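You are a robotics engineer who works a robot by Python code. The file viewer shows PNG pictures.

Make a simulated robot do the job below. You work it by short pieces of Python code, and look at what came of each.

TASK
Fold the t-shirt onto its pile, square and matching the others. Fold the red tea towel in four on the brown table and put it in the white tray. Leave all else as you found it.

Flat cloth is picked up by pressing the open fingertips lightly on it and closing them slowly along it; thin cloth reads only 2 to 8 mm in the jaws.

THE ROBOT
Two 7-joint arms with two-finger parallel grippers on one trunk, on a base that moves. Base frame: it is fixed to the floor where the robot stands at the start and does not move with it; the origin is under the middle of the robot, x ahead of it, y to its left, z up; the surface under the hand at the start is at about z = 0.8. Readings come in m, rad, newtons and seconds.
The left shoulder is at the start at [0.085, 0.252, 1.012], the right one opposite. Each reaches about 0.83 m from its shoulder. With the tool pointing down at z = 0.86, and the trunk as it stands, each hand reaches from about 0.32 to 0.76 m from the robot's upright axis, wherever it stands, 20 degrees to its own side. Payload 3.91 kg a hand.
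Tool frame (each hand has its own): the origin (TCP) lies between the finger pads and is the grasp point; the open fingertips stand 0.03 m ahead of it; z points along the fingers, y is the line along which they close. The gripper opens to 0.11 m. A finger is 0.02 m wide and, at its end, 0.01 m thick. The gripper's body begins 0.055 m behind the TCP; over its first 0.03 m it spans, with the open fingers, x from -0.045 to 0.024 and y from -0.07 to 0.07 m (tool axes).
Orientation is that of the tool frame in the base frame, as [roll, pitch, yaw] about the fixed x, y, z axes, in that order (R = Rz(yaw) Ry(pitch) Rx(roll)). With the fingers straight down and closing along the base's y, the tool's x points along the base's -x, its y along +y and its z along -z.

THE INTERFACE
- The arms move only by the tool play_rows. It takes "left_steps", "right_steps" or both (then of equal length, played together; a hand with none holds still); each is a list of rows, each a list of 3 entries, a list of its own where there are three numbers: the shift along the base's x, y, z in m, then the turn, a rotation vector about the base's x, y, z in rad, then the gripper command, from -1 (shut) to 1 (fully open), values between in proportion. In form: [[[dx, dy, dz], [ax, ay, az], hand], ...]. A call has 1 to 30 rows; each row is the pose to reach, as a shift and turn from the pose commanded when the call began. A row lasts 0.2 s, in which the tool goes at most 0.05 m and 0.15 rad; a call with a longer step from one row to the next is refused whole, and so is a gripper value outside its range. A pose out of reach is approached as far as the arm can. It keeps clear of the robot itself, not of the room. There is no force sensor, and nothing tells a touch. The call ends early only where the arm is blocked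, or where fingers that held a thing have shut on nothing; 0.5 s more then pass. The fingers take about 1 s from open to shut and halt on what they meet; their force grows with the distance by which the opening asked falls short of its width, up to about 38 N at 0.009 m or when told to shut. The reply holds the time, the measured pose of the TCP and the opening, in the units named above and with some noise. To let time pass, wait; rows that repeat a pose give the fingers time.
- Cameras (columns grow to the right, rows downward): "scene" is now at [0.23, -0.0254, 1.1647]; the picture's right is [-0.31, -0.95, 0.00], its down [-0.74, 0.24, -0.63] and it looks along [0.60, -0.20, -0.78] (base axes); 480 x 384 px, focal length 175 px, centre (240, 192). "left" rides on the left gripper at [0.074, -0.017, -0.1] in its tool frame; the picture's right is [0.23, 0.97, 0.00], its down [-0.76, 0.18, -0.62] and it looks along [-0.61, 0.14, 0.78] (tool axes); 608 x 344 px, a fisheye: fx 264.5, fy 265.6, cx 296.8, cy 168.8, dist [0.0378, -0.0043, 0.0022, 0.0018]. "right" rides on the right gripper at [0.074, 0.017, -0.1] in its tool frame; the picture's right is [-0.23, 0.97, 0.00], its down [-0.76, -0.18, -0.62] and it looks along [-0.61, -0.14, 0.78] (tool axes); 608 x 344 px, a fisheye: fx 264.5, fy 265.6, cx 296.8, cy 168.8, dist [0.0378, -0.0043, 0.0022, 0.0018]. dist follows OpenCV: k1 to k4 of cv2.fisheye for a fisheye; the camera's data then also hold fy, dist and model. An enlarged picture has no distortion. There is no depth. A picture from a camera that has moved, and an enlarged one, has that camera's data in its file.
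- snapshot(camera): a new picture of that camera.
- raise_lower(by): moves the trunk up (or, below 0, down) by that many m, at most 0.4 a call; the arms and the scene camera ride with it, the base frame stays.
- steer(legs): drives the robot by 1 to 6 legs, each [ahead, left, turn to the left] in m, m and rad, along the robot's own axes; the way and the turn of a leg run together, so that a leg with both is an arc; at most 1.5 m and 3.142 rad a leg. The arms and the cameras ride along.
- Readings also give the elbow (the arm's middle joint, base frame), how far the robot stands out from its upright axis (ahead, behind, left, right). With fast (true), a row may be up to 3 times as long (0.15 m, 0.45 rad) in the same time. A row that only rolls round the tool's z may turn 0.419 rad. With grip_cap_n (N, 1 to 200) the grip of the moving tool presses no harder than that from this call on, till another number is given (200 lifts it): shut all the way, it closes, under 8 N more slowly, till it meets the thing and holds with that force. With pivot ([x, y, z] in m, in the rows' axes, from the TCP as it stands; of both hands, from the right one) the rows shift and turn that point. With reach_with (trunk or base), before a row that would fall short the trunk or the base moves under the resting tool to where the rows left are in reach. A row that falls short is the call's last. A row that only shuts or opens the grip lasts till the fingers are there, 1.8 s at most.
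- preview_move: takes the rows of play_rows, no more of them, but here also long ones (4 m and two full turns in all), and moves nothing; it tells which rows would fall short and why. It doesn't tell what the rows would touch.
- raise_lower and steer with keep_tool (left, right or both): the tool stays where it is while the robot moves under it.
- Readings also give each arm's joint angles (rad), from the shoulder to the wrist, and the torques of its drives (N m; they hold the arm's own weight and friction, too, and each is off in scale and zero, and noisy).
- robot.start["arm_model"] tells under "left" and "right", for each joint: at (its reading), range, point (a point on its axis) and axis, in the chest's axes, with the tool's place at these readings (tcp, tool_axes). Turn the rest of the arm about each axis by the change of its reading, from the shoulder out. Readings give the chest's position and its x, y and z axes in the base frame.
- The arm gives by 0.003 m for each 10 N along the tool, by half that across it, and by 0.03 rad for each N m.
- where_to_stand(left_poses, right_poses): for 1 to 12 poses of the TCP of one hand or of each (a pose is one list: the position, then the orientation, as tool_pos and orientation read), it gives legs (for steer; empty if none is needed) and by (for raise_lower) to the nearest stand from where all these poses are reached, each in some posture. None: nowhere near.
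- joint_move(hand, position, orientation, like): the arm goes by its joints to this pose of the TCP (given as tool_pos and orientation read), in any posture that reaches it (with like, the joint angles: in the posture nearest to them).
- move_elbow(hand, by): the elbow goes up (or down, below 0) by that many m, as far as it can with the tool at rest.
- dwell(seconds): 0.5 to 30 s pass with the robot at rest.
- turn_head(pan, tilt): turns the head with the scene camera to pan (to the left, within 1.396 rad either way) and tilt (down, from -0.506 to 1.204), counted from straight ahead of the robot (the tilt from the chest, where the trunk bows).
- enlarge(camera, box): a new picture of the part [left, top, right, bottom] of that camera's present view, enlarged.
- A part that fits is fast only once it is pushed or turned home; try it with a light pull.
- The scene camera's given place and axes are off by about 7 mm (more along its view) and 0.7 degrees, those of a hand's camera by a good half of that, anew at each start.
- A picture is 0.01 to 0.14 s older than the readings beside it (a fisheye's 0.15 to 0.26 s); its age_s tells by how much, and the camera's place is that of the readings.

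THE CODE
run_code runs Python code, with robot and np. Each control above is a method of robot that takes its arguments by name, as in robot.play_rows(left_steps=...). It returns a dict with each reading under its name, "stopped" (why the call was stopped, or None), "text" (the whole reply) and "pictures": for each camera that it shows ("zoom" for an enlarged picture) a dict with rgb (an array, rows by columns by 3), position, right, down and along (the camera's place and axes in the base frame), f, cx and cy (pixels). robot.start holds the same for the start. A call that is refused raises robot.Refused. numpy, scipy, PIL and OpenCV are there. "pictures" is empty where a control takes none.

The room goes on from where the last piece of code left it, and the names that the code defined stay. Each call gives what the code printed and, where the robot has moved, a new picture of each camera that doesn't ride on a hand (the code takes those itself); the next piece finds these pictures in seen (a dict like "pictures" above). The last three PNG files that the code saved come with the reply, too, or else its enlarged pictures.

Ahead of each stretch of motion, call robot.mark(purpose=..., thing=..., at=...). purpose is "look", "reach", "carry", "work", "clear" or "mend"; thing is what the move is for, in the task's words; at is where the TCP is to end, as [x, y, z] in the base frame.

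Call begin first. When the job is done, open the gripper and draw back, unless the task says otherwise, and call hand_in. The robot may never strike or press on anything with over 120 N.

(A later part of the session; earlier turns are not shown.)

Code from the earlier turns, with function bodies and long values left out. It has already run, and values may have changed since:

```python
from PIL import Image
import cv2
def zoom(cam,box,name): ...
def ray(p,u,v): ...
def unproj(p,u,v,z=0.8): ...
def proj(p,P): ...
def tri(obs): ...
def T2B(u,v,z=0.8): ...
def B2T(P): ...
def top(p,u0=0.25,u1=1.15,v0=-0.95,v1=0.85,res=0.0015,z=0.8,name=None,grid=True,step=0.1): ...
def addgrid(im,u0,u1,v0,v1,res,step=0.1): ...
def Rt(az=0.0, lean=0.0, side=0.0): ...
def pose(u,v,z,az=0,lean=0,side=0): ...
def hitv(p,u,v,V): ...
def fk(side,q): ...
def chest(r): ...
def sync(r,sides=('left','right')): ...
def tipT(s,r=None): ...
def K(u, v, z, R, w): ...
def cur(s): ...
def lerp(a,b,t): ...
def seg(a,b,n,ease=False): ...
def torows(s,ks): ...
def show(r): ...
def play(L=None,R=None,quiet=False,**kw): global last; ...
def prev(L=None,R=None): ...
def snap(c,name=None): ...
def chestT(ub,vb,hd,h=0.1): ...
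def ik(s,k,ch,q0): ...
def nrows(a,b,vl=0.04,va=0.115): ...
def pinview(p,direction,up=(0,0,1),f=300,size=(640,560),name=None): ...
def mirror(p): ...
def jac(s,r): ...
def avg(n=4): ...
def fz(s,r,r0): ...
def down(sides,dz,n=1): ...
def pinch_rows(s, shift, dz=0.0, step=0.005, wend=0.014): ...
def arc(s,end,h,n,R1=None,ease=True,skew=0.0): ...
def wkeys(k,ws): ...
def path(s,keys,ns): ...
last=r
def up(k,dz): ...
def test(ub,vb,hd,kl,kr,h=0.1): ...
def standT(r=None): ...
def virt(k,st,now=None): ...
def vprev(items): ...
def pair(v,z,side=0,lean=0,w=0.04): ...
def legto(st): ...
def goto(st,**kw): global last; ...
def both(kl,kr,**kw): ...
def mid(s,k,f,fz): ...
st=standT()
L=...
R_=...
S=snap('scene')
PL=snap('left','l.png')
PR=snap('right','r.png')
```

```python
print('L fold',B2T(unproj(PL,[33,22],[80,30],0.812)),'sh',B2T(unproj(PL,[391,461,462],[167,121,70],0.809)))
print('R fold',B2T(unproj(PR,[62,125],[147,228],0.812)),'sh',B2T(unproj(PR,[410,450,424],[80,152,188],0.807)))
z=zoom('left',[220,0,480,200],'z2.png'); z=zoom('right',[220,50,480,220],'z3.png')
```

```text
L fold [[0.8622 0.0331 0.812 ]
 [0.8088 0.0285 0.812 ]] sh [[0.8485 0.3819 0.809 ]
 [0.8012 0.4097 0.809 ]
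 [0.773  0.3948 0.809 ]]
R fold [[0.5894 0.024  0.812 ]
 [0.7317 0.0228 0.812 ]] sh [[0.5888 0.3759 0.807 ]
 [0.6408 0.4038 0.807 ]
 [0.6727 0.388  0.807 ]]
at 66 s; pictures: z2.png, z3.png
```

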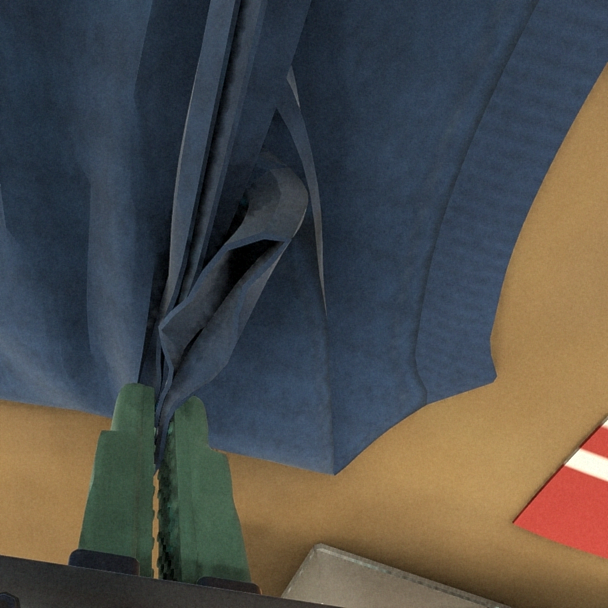

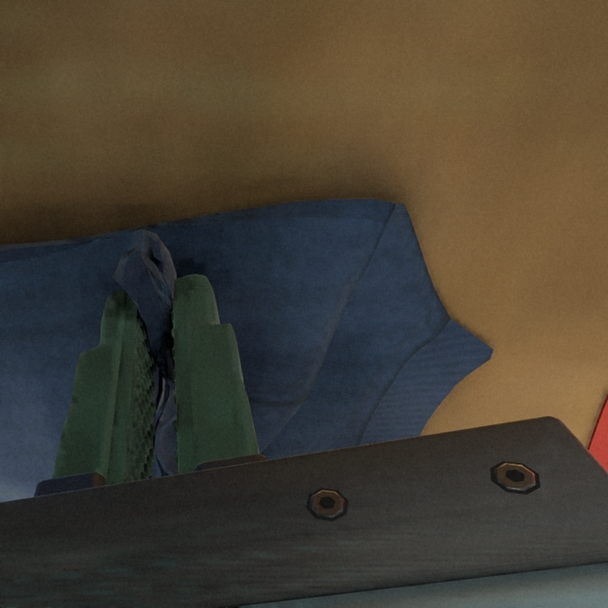

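```python
def hp(v,z,side,lean=0,ul=0.834,ur=0.602,dv=-0.007): return K(ul,v,z,Rt(0,lean,side),0),K(ur,v+dv,z-0.002,Rt(0,lean,side),0)
ks=[hp(0.27,0.885,-0.12),hp(0.21,0.97,-0.05,0.08),hp(0.165,1.045,0,0.18),hp(0.172,1.068,0,0.22)]
L=path('left',[k[0] for k in ks],[3,3,3,2]); R_=path('right',[k[1] for k in ks],[3,3,3,2])
ks2=[hp(0.26,0.96,-0.05,0.05),hp(0.362,0.826,-0.12),(K(0.826,0.375,0.806,Rt(0,0,-0.12),0.06),K(0.614,0.368,0.805,Rt(0,0,-0.12),0.06))]
prev(L+[k[0] for k in ks2],R_+[k[1] for k in ks2])
```

```text
right hand would fall short: row 13, 14 (row 13: the arm would meet the robot's body; short by 0.021 m and 0.017 rad; no clear posture reaches the last pose from here; it does with the base 0.071 m ahead and 0.071 to the left; it does with the tool turned by [0.227, 0.122, -0.017] rad about the base axes; with reach_with the robot looks for a place from which the rows are in reach)
at 66 s; pictures: scene
```

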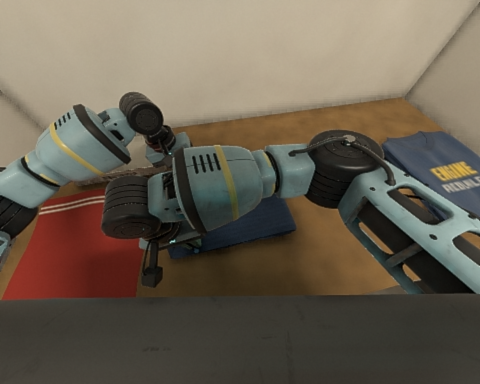

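```python
for st in [(0.255,0.295,-0.13),(0.255,0.30,-0.10),(0.24,0.29,-0.05)]:
    print(st); vprev([(st,*k) for k in ks+ks2]); qL=last['left_joint angles']; qR=last['right_joint angles']; test(*st,*ks2[2])
```

```text
(0.255, 0.295, -0.13)
every row is in reach
   left [ 1.69  0.57 -1.24  1.58  1.3  -1.57  1.06] 0.0 0.0 elbow [0.65 0.65 1.  ]
   right [ 1.88 -0.19 -1.64  1.6   1.38 -1.66  1.67] 0.0 0.0 elbow [0.62 0.09 1.04]
(0.255, 0.3, -0.1)
every row is in reach
   left [ 1.7   0.51 -1.25  1.53  1.29 -1.57  1.05] 0.0 0.0 elbow [0.65 0.65 1.  ]
   right [ 1.88 -0.14 -1.64  1.65  1.38 -1.67  1.7 ] 0.0 0.0 elbow [0.62 0.09 1.04]
(0.24, 0.29, -0.05)
left hand would fall short: row 3, 4 (row 3: the arm would meet the robot's body; short by 0.018 m and 0.017 rad; another posture of the arm reaches the last pose; with reach_with the robot looks for a place from which the rows are in reach)
   left [ 1.73  0.43 -1.26  1.4   1.3  -1.57  0.96] 0.0 0.0 elbow [0.63 0.64 1.01]
   right [ 1.88 -0.11 -1.63  1.62  1.38 -1.66  1.69] 0.0 0.0 elbow [0.62 0.09 1.04]
at 66 s; pictures: scene
```

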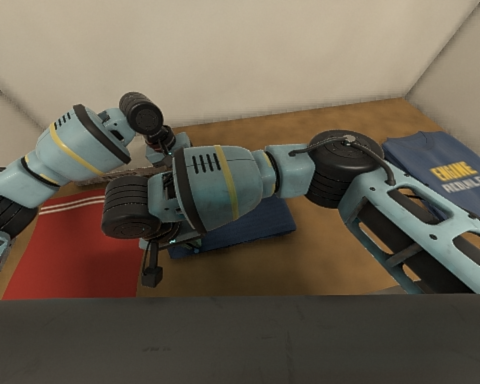

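```python
robot.mark(purpose='mend',thing='t-shirt',at=list(T2B(0.602,0.355,0.855)))
r=play(L,R_,quiet=True)
r=goto((0.255,0.297,-0.135),keep_tool='both')
PL=snap('left','l.png'); PR=snap('right','r.png')
```

```text
t 70.7 stopped None base [0.2533 0.2955] -0.139 out [0.62, 0.3, 0.31, 0.45] chestz 1.1128
  left tip [0.8341 0.1703 1.0676] err [0. 0. 0.] w 0.0042 elb [0.664  0.4381 1.1899] 
     q [2.334, -0.075, -1.356, 0.99, 1.461, -1.792, 1.192] tq [19.95, 2.15, 5.73, -0.78, -0.31, 0.06, 0.01]
  right tip [0.6023 0.1644 1.0653] err [0. 0. 0.] w 0.008 elb [ 0.5519 -0.1364  1.2119] 
     q [2.424, 0.501, -1.278, 2.197, 1.861, -1.759, 1.611] tq [14.97, 0.6, 6.89, -4.04, 0.08, 0.03, 0.62]
at 71 s; pictures: scene, l.png, r.png
```

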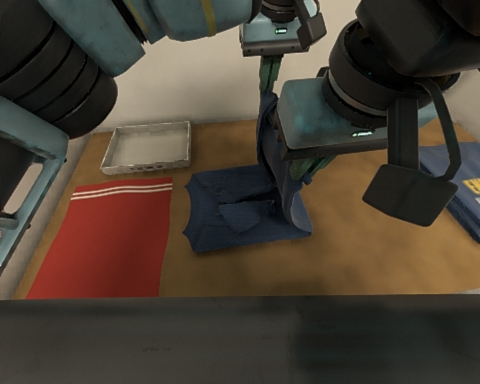

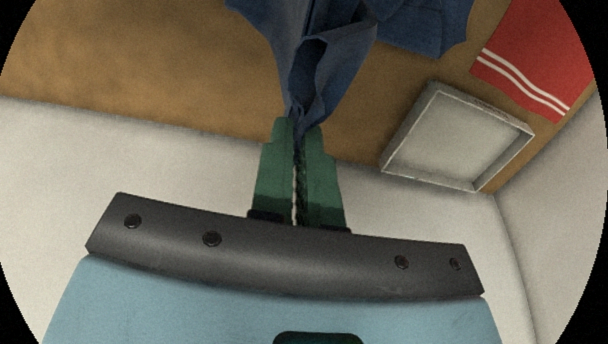

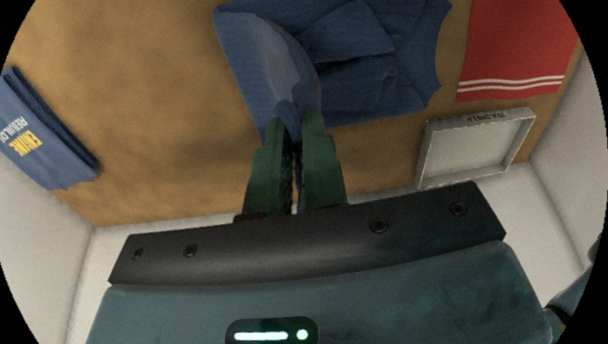

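```python
S=snap('scene'); z=zoom('scene',[170,150,330,270],'z1.png')
top(z,u0=0.5,u1=0.92,v0=-0.1,v1=0.5,res=0.0007,name='t1.png',step=0.05,z=0.807)
print('R',B2T(unproj(PR,[213,452,441,425],[10,8,86,106],0.809)))
print('L',B2T(unproj(PL,[225,440,467],[2,58,43],0.811)))
```

```text
R [[0.5826 0.0666 0.809 ]
 [0.6443 0.4076 0.809 ]
 [0.7913 0.404  0.809 ]
 [0.8336 0.3761 0.809 ]]
L [[0.8553 0.062  0.811 ]
 [0.8499 0.3917 0.811 ]
 [0.8082 0.4209 0.811 ]]
at 71 s; pictures: z1.png, t1.png
```

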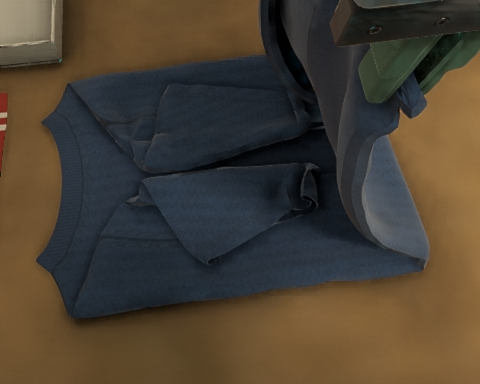

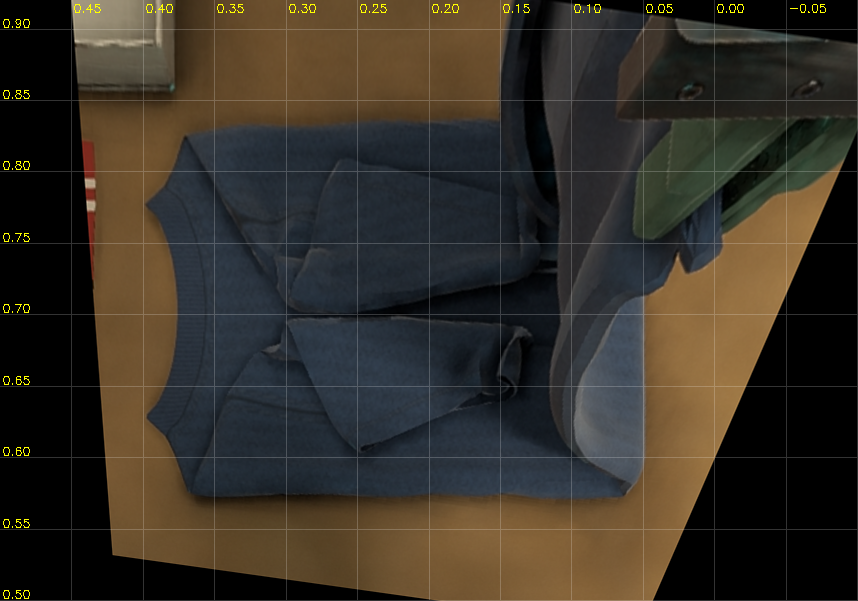

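```python
ks=[hp(0.220,1.022,0,0.16),hp(0.269,0.964,-0.03,0.09),hp(0.314,0.906,-0.07,0.03),hp(0.346,0.861,-0.11),hp(0.362,0.835,-0.14),hp(0.365,0.826,-0.15)]
L=path('left',[k[0] for k in ks],[3,2,2,2,2,1]); R_=path('right',[k[1] for k in ks],[3,2,2,2,2,1])
r=play(L,R_)
PL=snap('left','l.png'); PR=snap('right','r.png')
```

```text
t 73.8 stopped None base [0.2534 0.2956] -0.139 out [0.61, 0.3, 0.48, 0.32] chestz 1.1124
  left tip [0.8339 0.3651 0.8269] err [-0.0858  0.0719  0.9441] w 0.0042 elb [0.662  0.6544 1.0369] 
     q [1.845, 0.586, -1.386, 1.545, 1.442, -1.482, 1.072] tq [18.77, 0.74, 7.2, 1.26, -0.15, 0.08, 0.09]
  right tip [0.6019 0.3585 0.8243] err [-0.0736  0.454   0.3354] w 0.008 elb [0.6167 0.0877 1.0899] 
     q [2.063, -0.201, -1.733, 1.655, 1.552, -1.564, 1.723] tq [14.78, 0.0, 8.23, -0.99, 0.3, 0.14, 0.53]
at 74 s; pictures: scene, l.png, r.png
```

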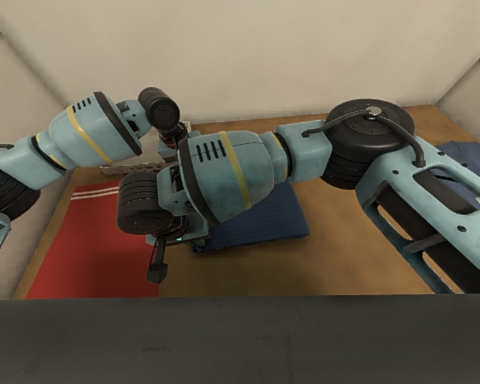

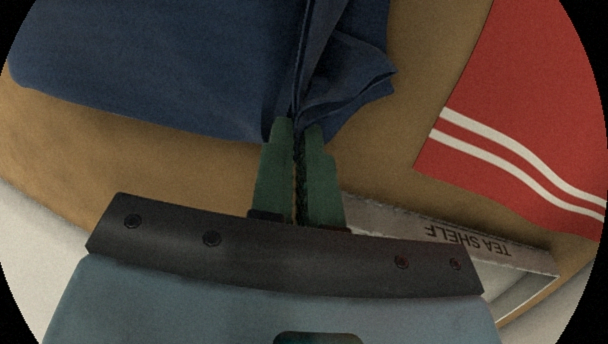

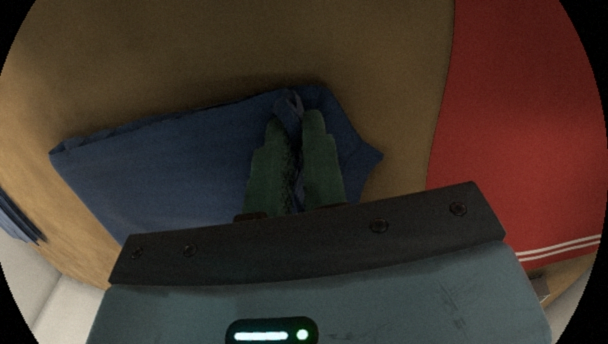

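```python
print('L fold',B2T(unproj(PL,[12,8],[80,55],0.812)),'sh',B2T(unproj(PL,[394,397],[93,71],0.811)))
print('R fold',B2T(unproj(PR,[50,120],[155,243],0.812)),'sh',B2T(unproj(PR,[326,383],[86,156],0.807)))
z=zoom('left',[220,0,440,180],'z2.png'); z=zoom('right',[220,50,440,220],'z3.png')
```

```text
L fold [[0.8604 0.0559 0.812 ]
 [0.832  0.0602 0.812 ]] sh [[0.8009 0.4134 0.811 ]
 [0.7881 0.41   0.811 ]]
R fold [[0.5872 0.0611 0.812 ]
 [0.7516 0.0498 0.812 ]] sh [[0.5853 0.3782 0.807 ]
 [0.64   0.4083 0.807 ]]
at 74 s; pictures: z2.png, z3.png
```

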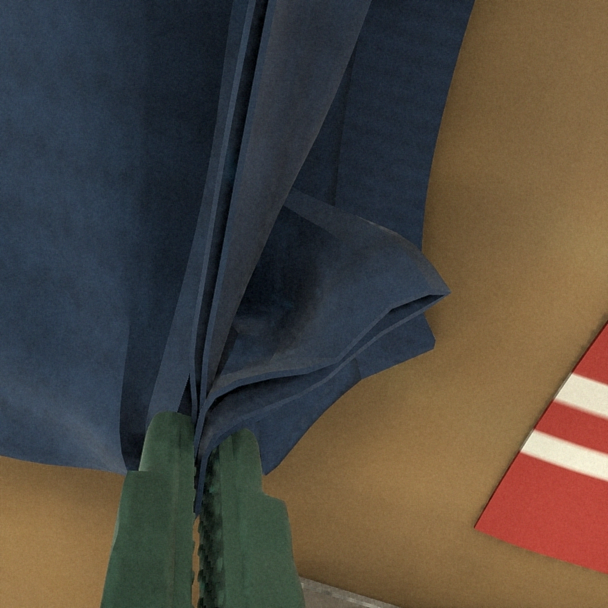

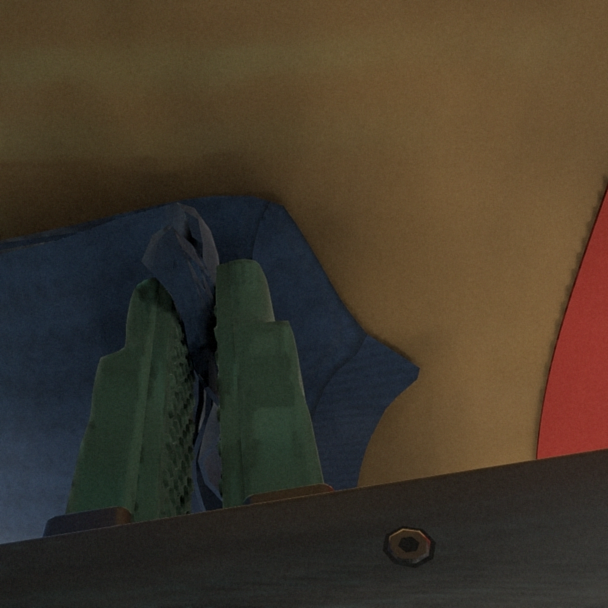

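```python
robot.mark(purpose='reach',thing='t-shirt',at=list(T2B(0.604,0.37,0.835)))
Rg=Rt(0,0,-0.16)
kl=K(0.832,0.375,0.810,Rg,0.058); kr=K(0.604,0.368,0.808,Rg,0.058)
L=path('left',[dict(up(kl,0.017),w=0.03,tip=T2B(0.833,0.37,0.827)),up(kl,0.016),up(kl,0.016)],[1,2,1])
R_=path('right',[dict(up(kr,0.017),w=0.03,tip=T2B(0.603,0.363,0.825)),up(kr,0.016),up(kr,0.016)],[1,2,1])
prev(L+[kl],R_+[kr])
r=play(L,R_)
ZL=zoom('left',[220,0,440,180],'z2.png'); ZR=zoom('right',[220,50,440,220],'z3.png')
```

```text
every row is in reach
t 74.7 stopped None base [0.2533 0.2957] -0.139 out [0.61, 0.3, 0.49, 0.32] chestz 1.1124
  left tip [0.8319 0.3755 0.8268] err [-0.0509  0.4869  0.7626] w 0.0581 elb [0.6575 0.6635 1.0369] 
     q [1.838, 0.616, -1.379, 1.566, 1.447, -1.48, 1.063] tq [18.1, 1.07, 7.58, 1.48, 0.1, 0.14, 0.03]
  right tip [0.6037 0.3689 0.824 ] err [-0.339   0.94   -0.0138] w 0.0577 elb [0.615  0.0995 1.0892] 
     q [2.059, -0.237, -1.731, 1.606, 1.559, -1.576, 1.709] tq [15.28, 0.79, 8.56, -0.52, 0.18, -0.17, 0.61]
at 75 s; pictures: scene, z2.png, z3.png
```

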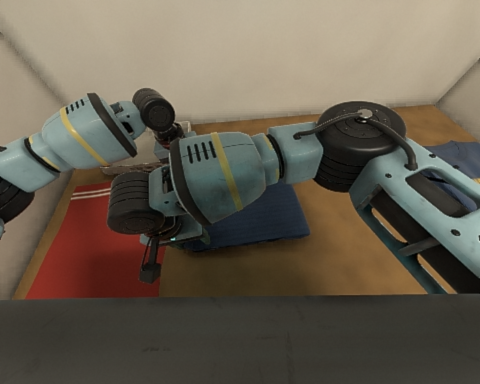

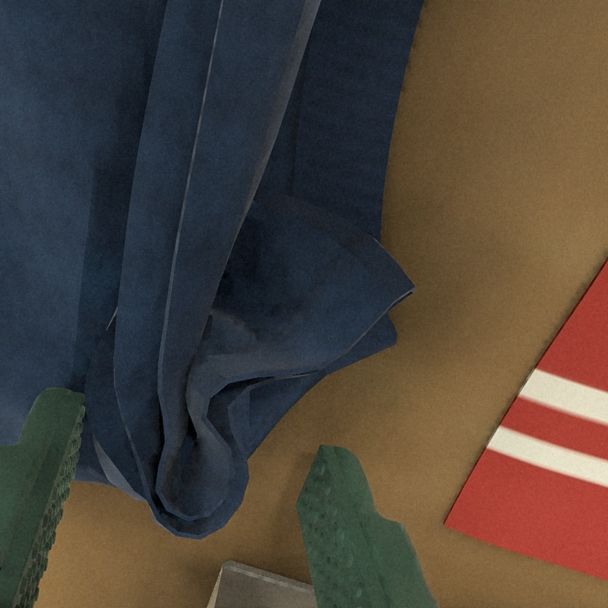

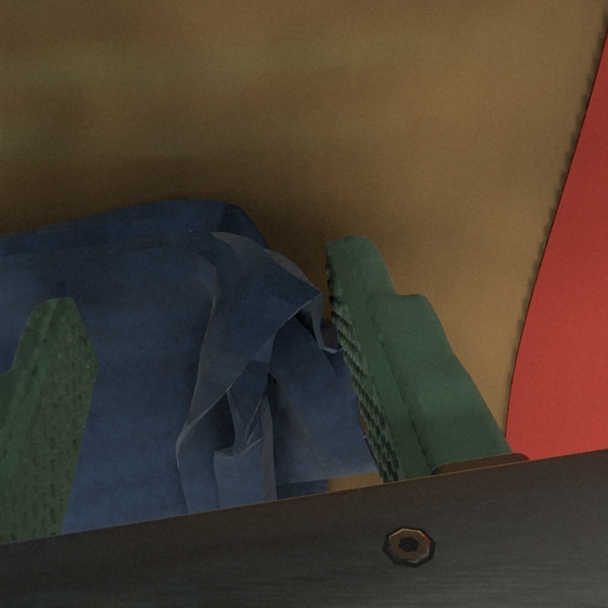

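```python
def foot(p,k,name=None,im=None):
    im=p['rgb'].copy() if im is None else im
    for sg in(-1,1):
        c=[k['tip']+k['R'][:,1]*sg*(k['w']/2+a)+k['R'][:,0]*b for a,b in[(0,-.01),(0,.01),(.01,.01),(.01,-.01)]]
        cv2.polylines(im,[np.round(proj(p,np.array(c))).astype(np.int32)],True,(255,255,0),1)
    if name: Image.fromarray(im).save(name)
    return im
kl=K(0.832,0.379,0.810,Rg,0.054); kr=K(0.603,0.371,0.808,Rg,0.054)
foot(ZL,kl,'z2.png'); foot(ZR,kr,'z3.png'); PL=snap('left','l.png')
```

```text
at 75 s; pictures: z2.png, z3.png, l.png
```

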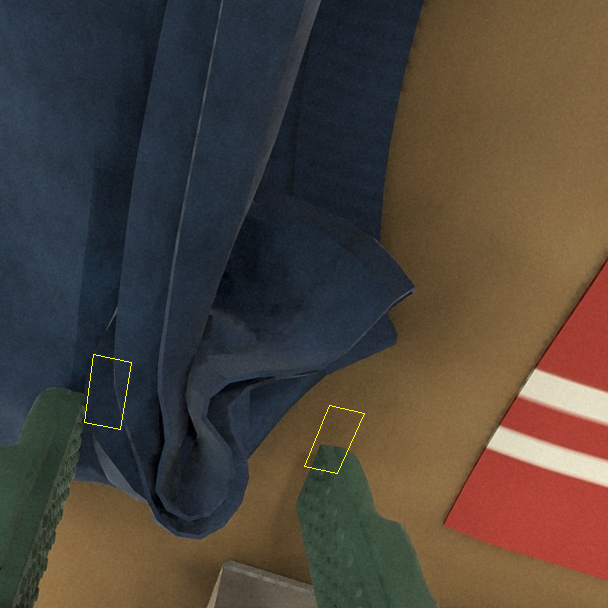

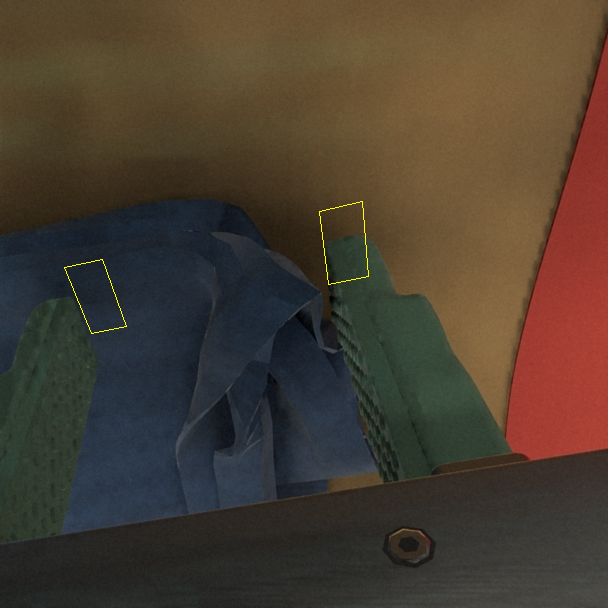

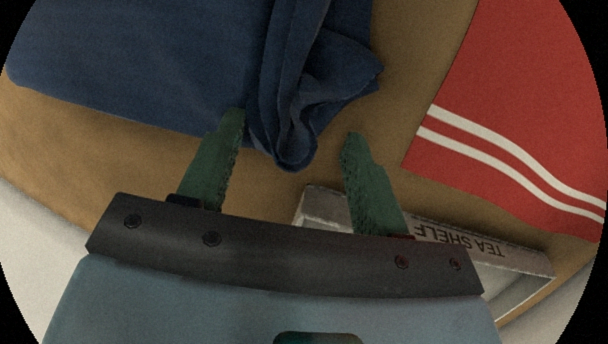

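```python
print('tray rim',B2T(unproj(PL,305,187,0.84)),B2T(unproj(PL,553,252,0.84)))
kl=K(0.831,0.375,0.809,Rg,0.058); kr=K(0.604,0.371,0.807,Rg,0.054)
r=play(path('left',[kl],[4]),path('right',[kr],[4]))
ZL=zoom('left',[220,0,440,180],'z2.png'); ZR=zoom('right',[220,50,440,220],'z3.png')
```

```text
tray rim [0.8595 0.3889 0.84  ] [0.8594 0.6203 0.84  ]
t 76.3 stopped None base [0.2533 0.2957] -0.139 out [0.61, 0.3, 0.49, 0.32] chestz 1.1124
  left tip [0.8309 0.3748 0.81  ] err [-0.0955 -0.2346  0.972 ] w 0.0581 elb [0.6568 0.6633 1.0281] 
     q [1.81, 0.613, -1.388, 1.559, 1.424, -1.454, 1.058] tq [17.8, 1.09, 7.09, 1.15, -0.05, 0.2, 0.03]
  right tip [0.6034 0.3715 0.8079] err [-0.6308  0.4701  0.8863] w 0.0539 elb [0.6138 0.1033 1.08  ] 
     q [2.032, -0.25, -1.758, 1.583, 1.534, -1.559, 1.705] tq [15.15, -0.14, 8.15, -0.73, 0.18, 0.11, 0.54]
at 76 s; pictures: scene, z2.png, z3.png
```

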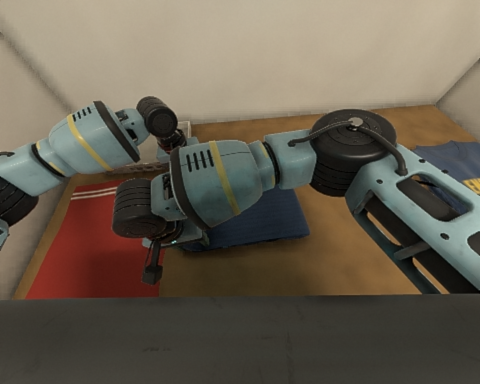

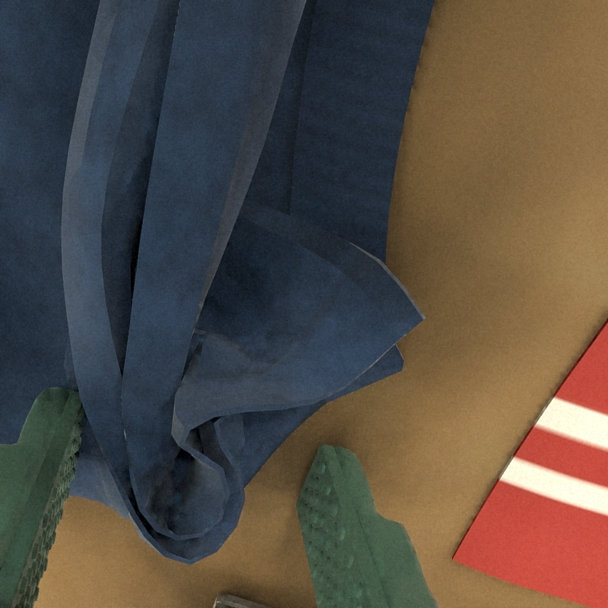

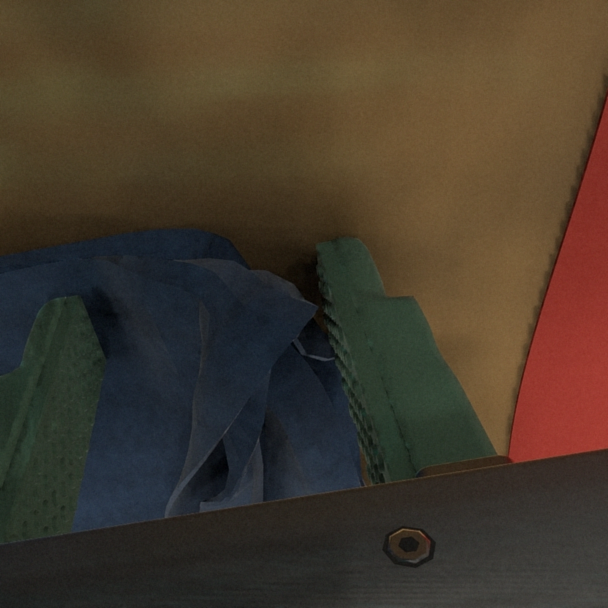

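```python
r=down(('left','right'),0.0028); print([(s,(tipT(s,r)-tipT(s))*1000) for s in('left','right')])
robot.mark(purpose='carry',thing='t-shirt',at=list(T2B(0.79,-0.61,0.87)))
r=play(pinch_rows('left',(0,-1,-0.1),0.0,step=0.006,wend=0.018),pinch_rows('right',(0,-1,-0.1),0.0,step=0.0052,wend=0.018))
ZL=zoom('left',[220,0,440,180],'z2.png'); ZR=zoom('right',[220,50,440,220],'z3.png')
```

```text
[('left', array([0.0824, 0.2082, 3.0718])), ('right', array([-0.6009,  0.5293,  3.4769]))]
t 79.4 stopped None base [0.2533 0.2957] -0.139 out [0.61, 0.3, 0.47, 0.32] chestz 1.112
  left tip [0.8313 0.3505 0.81  ] err [0.3099 1.4912 6.4013] w 0.0059 elb [0.6626 0.6451 1.0251] 
     q [1.808, 0.555, -1.384, 1.532, 1.405, -1.45, 1.086] tq [13.31, -0.95, 3.99, 0.99, 0.1, 0.27, -0.01]
  right tip [0.605  0.3489 0.8088] err [0.9744 1.8578 6.9878] w 0.008 elb [0.6176 0.0814 1.085 ] 
     q [2.051, -0.185, -1.77, 1.662, 1.532, -1.543, 1.716] tq [9.85, 0.54, 3.02, 0.47, 0.91, 0.12, 0.53]
at 79 s; pictures: scene, z2.png, z3.png
```

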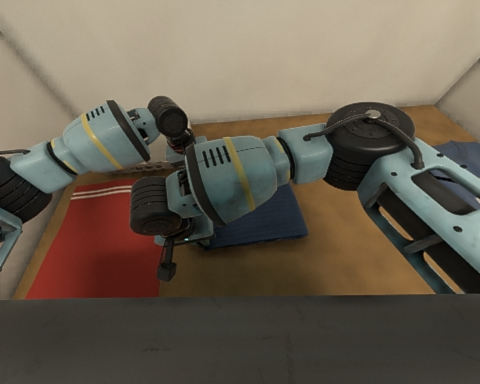

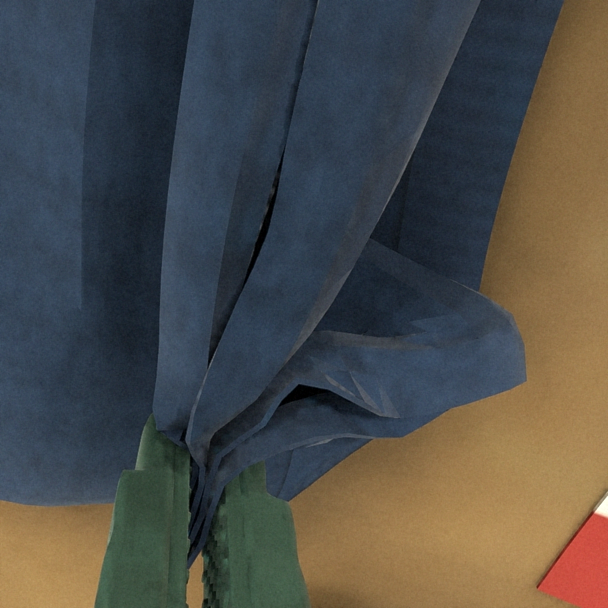

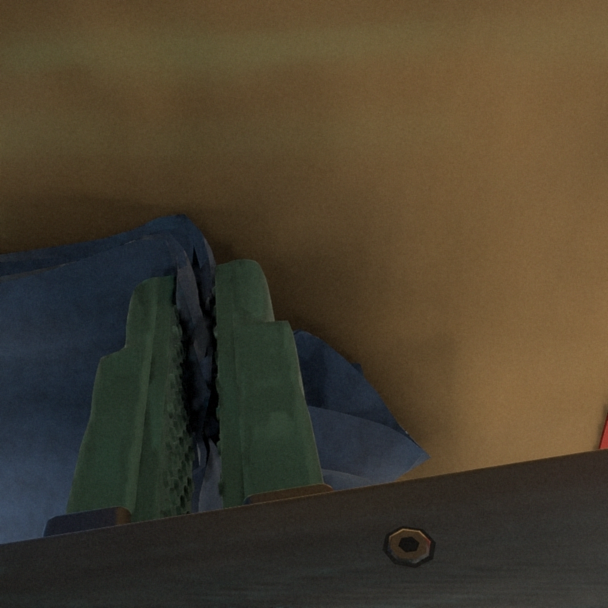

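```python
kl=K(0.831,0.338,0.842,Rt(0,0,-0.13),0); kr=K(0.604,0.336,0.84,Rt(0,0,-0.13),0)
r=play(path('left',[kl],[4]),path('right',[kr],[4]))
ZL=zoom('left',[220,0,440,180],'z2.png'); ZR=zoom('right',[220,30,440,200],'z3.png'); z=zoom('scene',[150,200,250,280],'z1.png')
```

```text
t 80.7 stopped None base [0.2533 0.2957] -0.139 out [0.61, 0.3, 0.46, 0.31] chestz 1.113
  left tip [0.8307 0.3384 0.8424] err [-0.3234  0.3553  0.3713] w 0.0042 elb [0.6712 0.6323 1.045 ] 
     q [1.878, 0.515, -1.391, 1.524, 1.443, -1.515, 1.126] tq [18.88, 0.25, 7.19, 1.56, 0.03, 0.19, -0.02]
  right tip [0.6037 0.3368 0.8404] err [-0.2636  0.7622  0.3754] w 0.0073 elb [0.6204 0.0611 1.0998] 
     q [2.089, -0.122, -1.705, 1.738, 1.573, -1.571, 1.723] tq [16.21, 0.9, 8.81, -0.69, 0.39, -0.24, 0.47]
at 81 s; pictures: scene, z2.png, z3.png, z1.png
```

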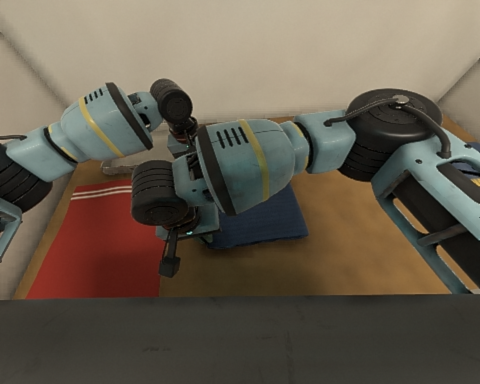

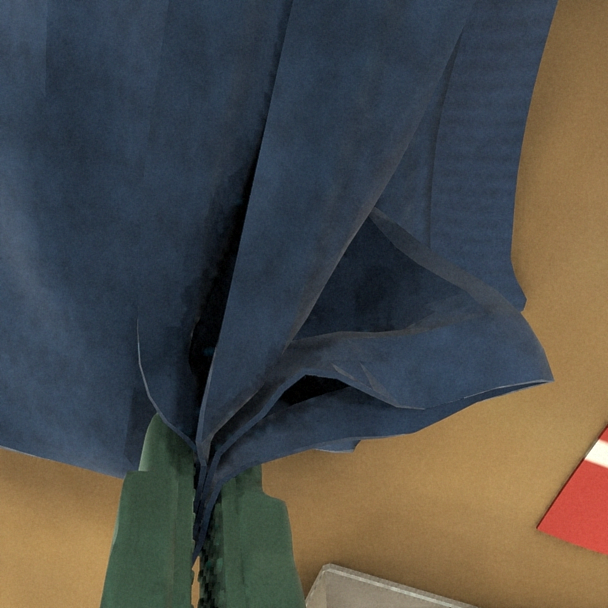

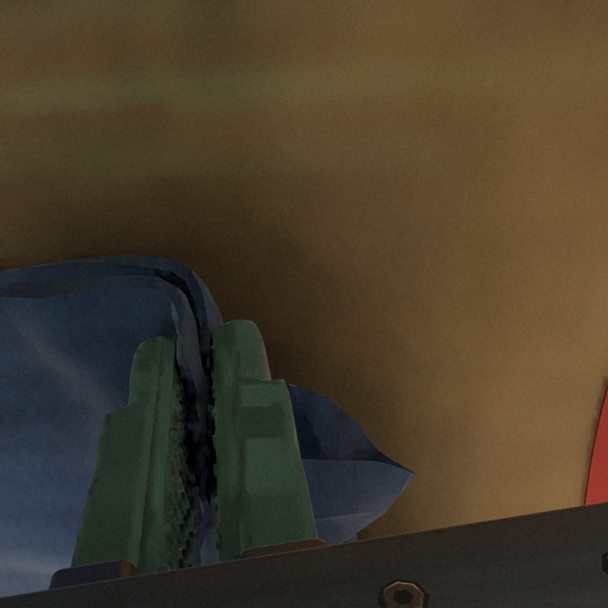

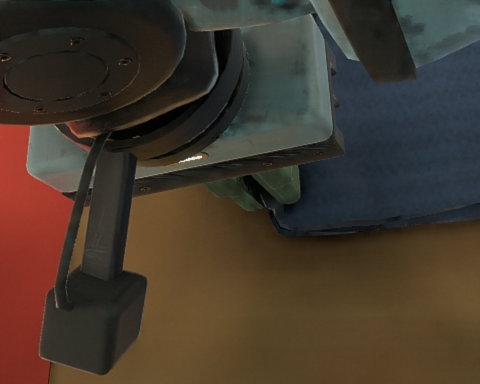

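```python
print('shoulder corner',B2T(unproj(ZL,355,449,0.808)),'collar tip',B2T(unproj(ZL,526,305,0.806)))
robot.mark(purpose='mend',thing='t-shirt',at=list(T2B(0.831,0.375,0.84)))
Rg=Rt(0,0,-0.24)
L=path('left',[K(0.831,0.349,0.824,Rt(0,0,-0.2),0),K(0.831,0.358,0.824,Rg,0.03),K(0.831,0.372,0.824,Rg,0.06),K(0.831,0.372,0.824,Rg,0.06)],[3,1,2,1])
R_=path('right',[K(0.604,0.347,0.818,Rt(0,0,-0.14),0)]*2,[3,4])
r=play(L,R_)
ZL=zoom('left',[220,0,440,180],'z2.png'); foot(ZL,K(0.831,0.372,0.810,Rg,0.06),'z2.png');
```

```text
shoulder corner [0.838  0.3847 0.808 ] collar tip [0.7866 0.4105 0.806 ]
t 82.4 stopped None base [0.2533 0.2957] -0.139 out [0.61, 0.3, 0.5, 0.32] chestz 1.113
  left tip [0.8307 0.3723 0.8241] err [-0.2796  0.3185  0.1428] w 0.0598 elb [0.6509 0.6749 1.029 ] 
     q [1.798, 0.649, -1.344, 1.587, 1.463, -1.419, 1.037] tq [17.65, 1.29, 7.5, 1.45, 0.12, 0.19, 0.03]
  right tip [0.6032 0.3473 0.8185] err [-0.8144  0.3251  0.4754] w 0.0073 elb [0.6183 0.0733 1.087 ] 
     q [2.051, -0.159, -1.74, 1.689, 1.538, -1.548, 1.719] tq [15.21, 0.19, 7.93, -0.19, 0.35, 0.01, 0.53]
at 82 s; pictures: scene, z2.png
```

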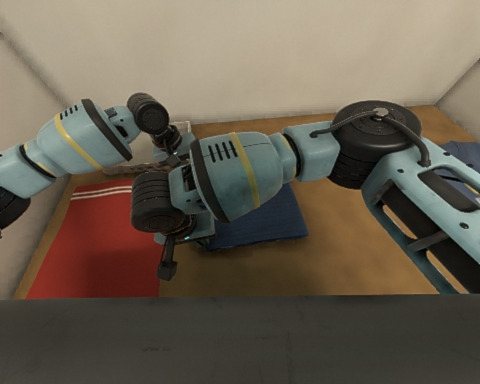

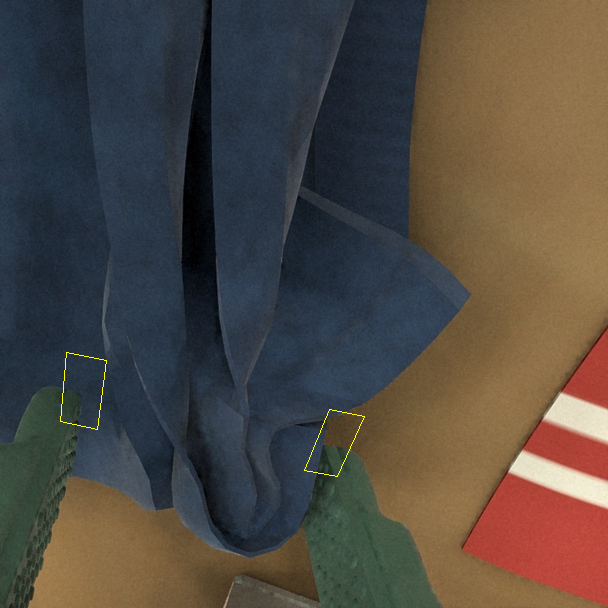

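```python
kl=K(0.830,0.376,0.8085,Rg,0.066)
r=play(path('left',[up(kl,0.013),kl],[1,4]))
ZL=zoom('left',[220,0,440,180],'z2.png')
```

```text
t 83.6 stopped None base [0.2533 0.2957] -0.139 out [0.61, 0.3, 0.5, 0.32] chestz 1.1131
  left tip [0.8305 0.3764 0.8126] err [0.4718 0.4203 4.115 ] w 0.0655 elb [0.6477 0.6771 1.023 ] 
     q [1.775, 0.656, -1.347, 1.587, 1.445, -1.401, 1.026] tq [13.72, 1.66, 4.79, 1.46, 0.3, 0.14, 0.13]
  right tip [0.6028 0.3474 0.8188] err [-1.1662  0.3612  0.7835] w 0.0073 elb [0.6183 0.0733 1.087 ] 
     q [2.051, -0.159, -1.74, 1.689, 1.536, -1.548, 1.719] tq [15.09, 0.05, 8.05, -0.42, 0.3, 0.07, 0.49]
at 84 s; pictures: scene, z2.png
```

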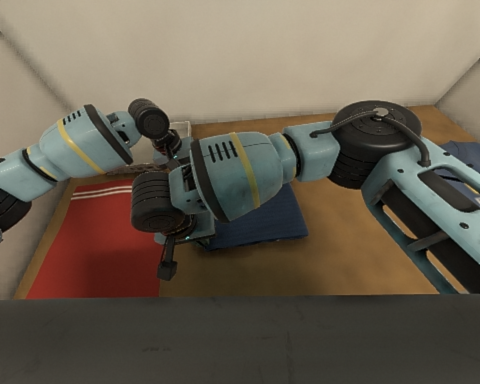

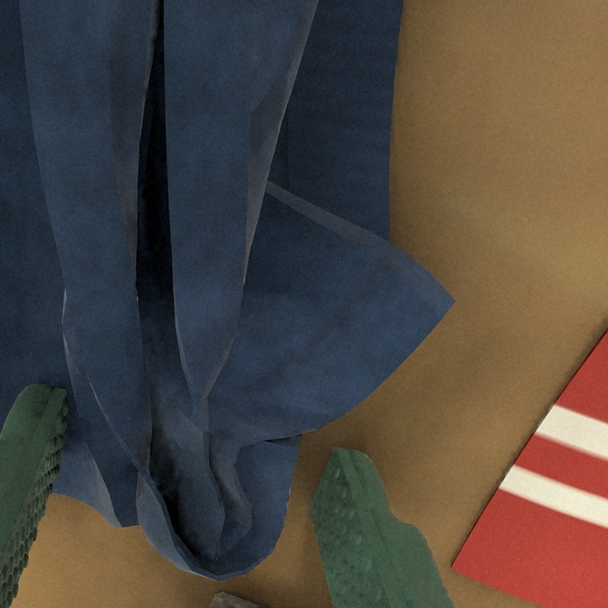

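```python
def scoop(s,uv_inner,z_outer,ws,tilts,mk,d):
    # inner finger face stays at uv_inner; d: unit vector (table) from inner to outer finger
    out=[]
    for w,t in zip(ws,tilts):
        wg=max(w,0.008)
        out.append(K(uv_inner[0]+d[0]*wg/2*np.cos(t),uv_inner[1]+d[1]*wg/2*np.cos(t),z_outer+wg/2*np.sin(t),mk(t),w))
    return out
ws=[0.06,0.054,0.048,0.043,0.038,0.033,0.028,0.023,0.018,0,0,0]
ts=[0.23,0.22,0.22,0.22,0.23,0.26,0.29,0.32,0.34,0.34,0.34,0.34]
L=scoop('left',(0.830,0.344),0.8015,ws,ts,lambda t:Rt(0,0,-t),(0,1))
for i in (-3,-2,-1): L[i]['tip'][2]+=0.003
r=play(L)
ZL=zoom('left',[220,0,440,180],'z2.png')
```

```text
t 86.2 stopped None base [0.2533 0.2957] -0.139 out [0.61, 0.3, 0.5, 0.32] chestz 1.113
  left tip [0.8305 0.3485 0.81  ] err [0.5232 0.7584 4.1196] w 0.0063 elb [0.6484 0.6721 1.0149] 
     q [1.747, 0.639, -1.332, 1.571, 1.478, -1.307, 1.014] tq [13.86, 0.82, 4.77, 1.45, 0.05, 0.26, -0.03]
  right tip [0.6029 0.3475 0.8186] err [-1.1027  0.4876  0.5835] w 0.0073 elb [0.6183 0.0733 1.087 ] 
     q [2.051, -0.159, -1.74, 1.689, 1.536, -1.548, 1.719] tq [15.52, 0.28, 8.41, -0.32, 0.39, -0.05, 0.6]
at 86 s; pictures: scene, z2.png
```

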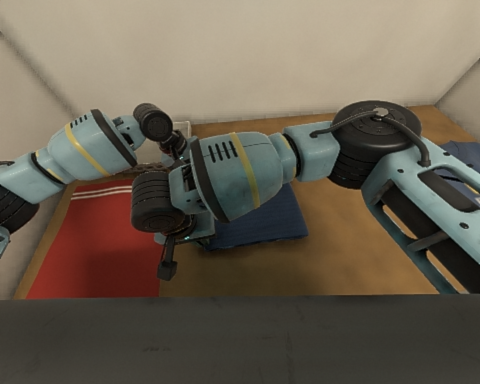

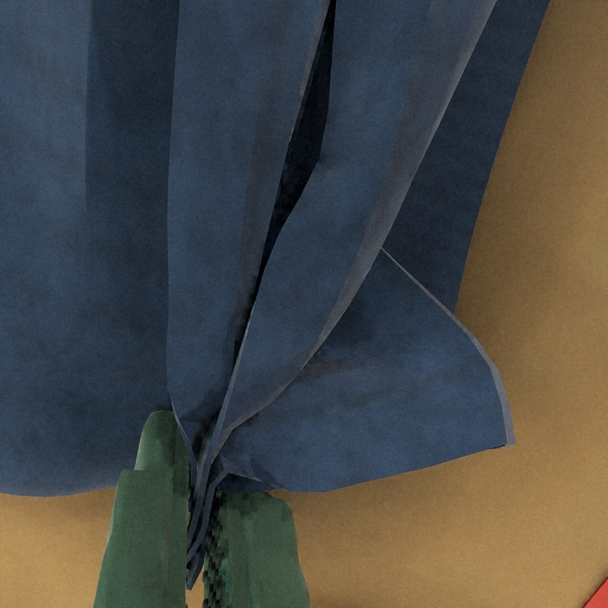

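```python
kl=K(0.831,0.334,0.85,Rt(0,0,-0.15),0); kr=K(0.604,0.334,0.848,Rt(0,0,-0.13),0)
r=play(path('left',[kl],[5]),path('right',[kr],[5]))
ZL=zoom('left',[200,0,440,200],'z2.png'); PR=snap('right','r.png')
```

```text
t 87.8 stopped None base [0.2533 0.2957] -0.139 out [0.61, 0.3, 0.46, 0.31] chestz 1.1134
  left tip [0.8303 0.3348 0.8505] err [-0.7286  0.7555  0.4535] w 0.0049 elb [0.6714 0.6312 1.0469] 
     q [1.881, 0.515, -1.374, 1.522, 1.457, -1.52, 1.126] tq [19.25, 0.07, 7.6, 0.88, 0.04, 0.24, 0.06]
  right tip [0.6035 0.3345 0.8484] err [-0.4614  0.4857  0.3754] w 0.0073 elb [0.6202 0.058  1.1061] 
     q [2.107, -0.115, -1.698, 1.747, 1.59, -1.574, 1.724] tq [15.15, 0.55, 8.41, -0.99, 0.31, -0.17, 0.54]
at 88 s; pictures: scene, z2.png, r.png
```

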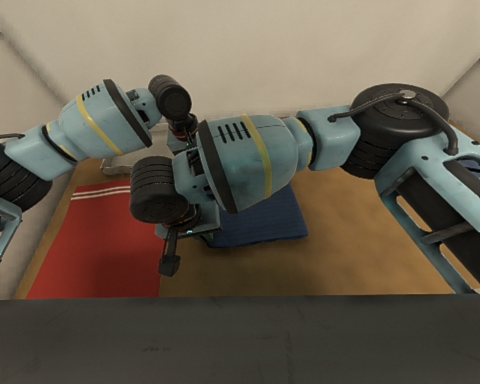

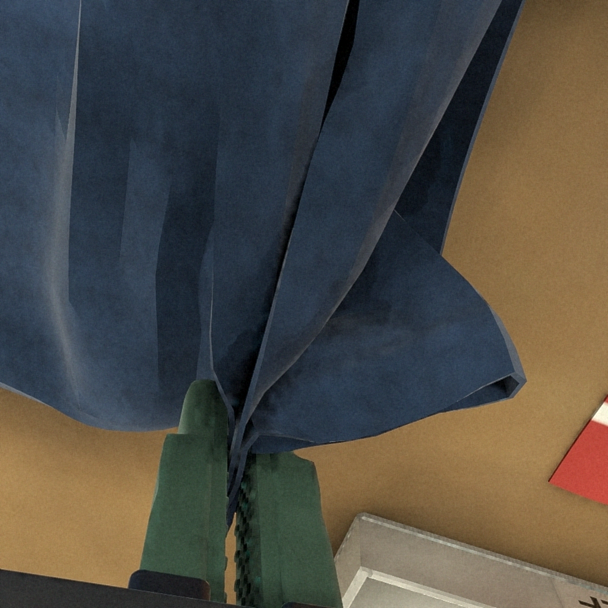

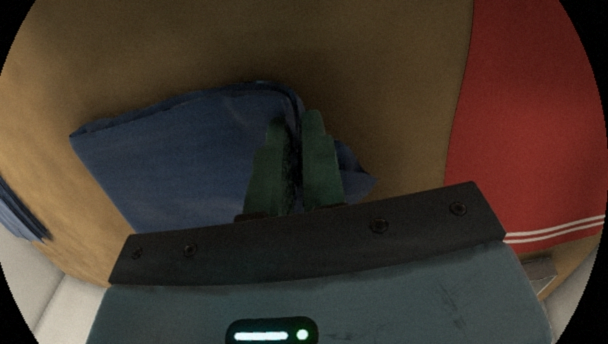

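```python
for zz in (0.806,0.83,0.845): print(zz,B2T(unproj(ZL,[522,443],[0,255],zz)))
PL=snap('left','l.png'); z=zoom('left',[270,90,350,170],'z3.png')
```

```text
0.806 [[0.7315 0.373  0.806 ]
 [0.7873 0.3807 0.806 ]]
0.83 [[0.735  0.3681 0.83  ]
 [0.7832 0.3748 0.83  ]]
0.845 [[0.7372 0.3651 0.845 ]
 [0.7807 0.3711 0.845 ]]
at 88 s; pictures: l.png, z3.png
```

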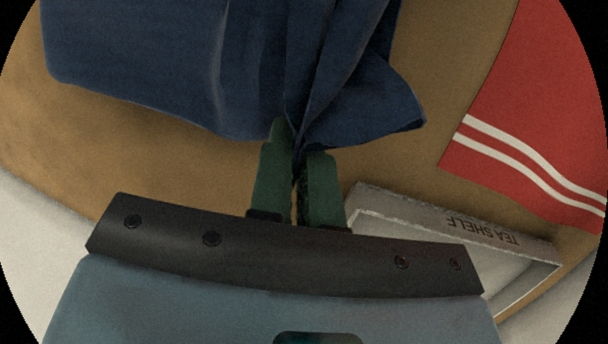

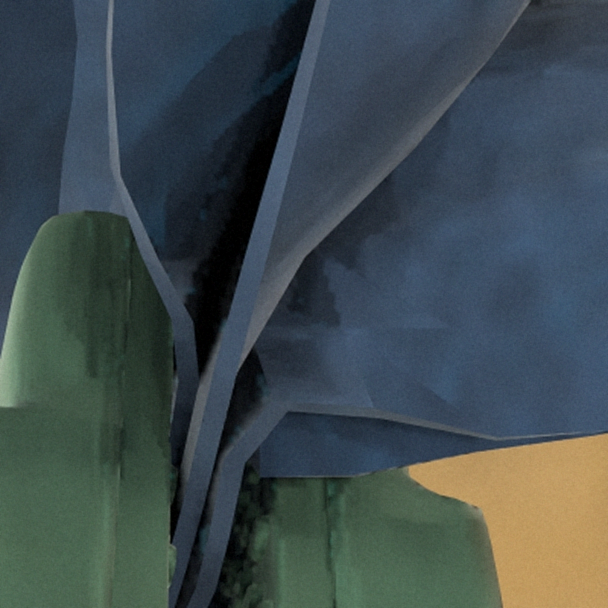

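```python
robot.mark(purpose='carry',thing='t-shirt',at=list(T2B(0.79,-0.61,0.87)))
kl=K(0.831,0.26,0.94,Rt(0,0.05,-0.05),0); kr=K(0.604,0.258,0.938,Rt(0,0.05,-0.05),0)
r=play(seg(cur('left'),kl,5,True),seg(cur('right'),kr,5,True))
PL=snap('left','l.png'); PR=snap('right','r.png'); z=zoom('scene',[150,100,330,260],'z1.png')
```

```text
t 89.8 stopped None base [0.2533 0.2957] -0.139 out [0.62, 0.3, 0.38, 0.34] chestz 1.1124
  left tip [0.8306 0.2605 0.9398] err [-0.3893  0.4826 -0.2315] w 0.0049 elb [0.6902 0.5459 1.1061] 
     q [2.082, 0.257, -1.386, 1.351, 1.497, -1.686, 1.225] tq [20.42, 0.3, 7.18, 0.73, -0.11, 0.12, 0.08]
  right tip [0.6032 0.2587 0.9383] err [-0.8034  0.7013  0.2804] w 0.0073 elb [ 0.6075 -0.0377  1.159 ] 
     q [2.257, 0.178, -1.543, 2.033, 1.703, -1.607, 1.719] tq [15.93, 1.33, 8.6, -2.19, 0.24, -0.08, 0.59]
at 90 s; pictures: scene, l.png, r.png, z1.png
```

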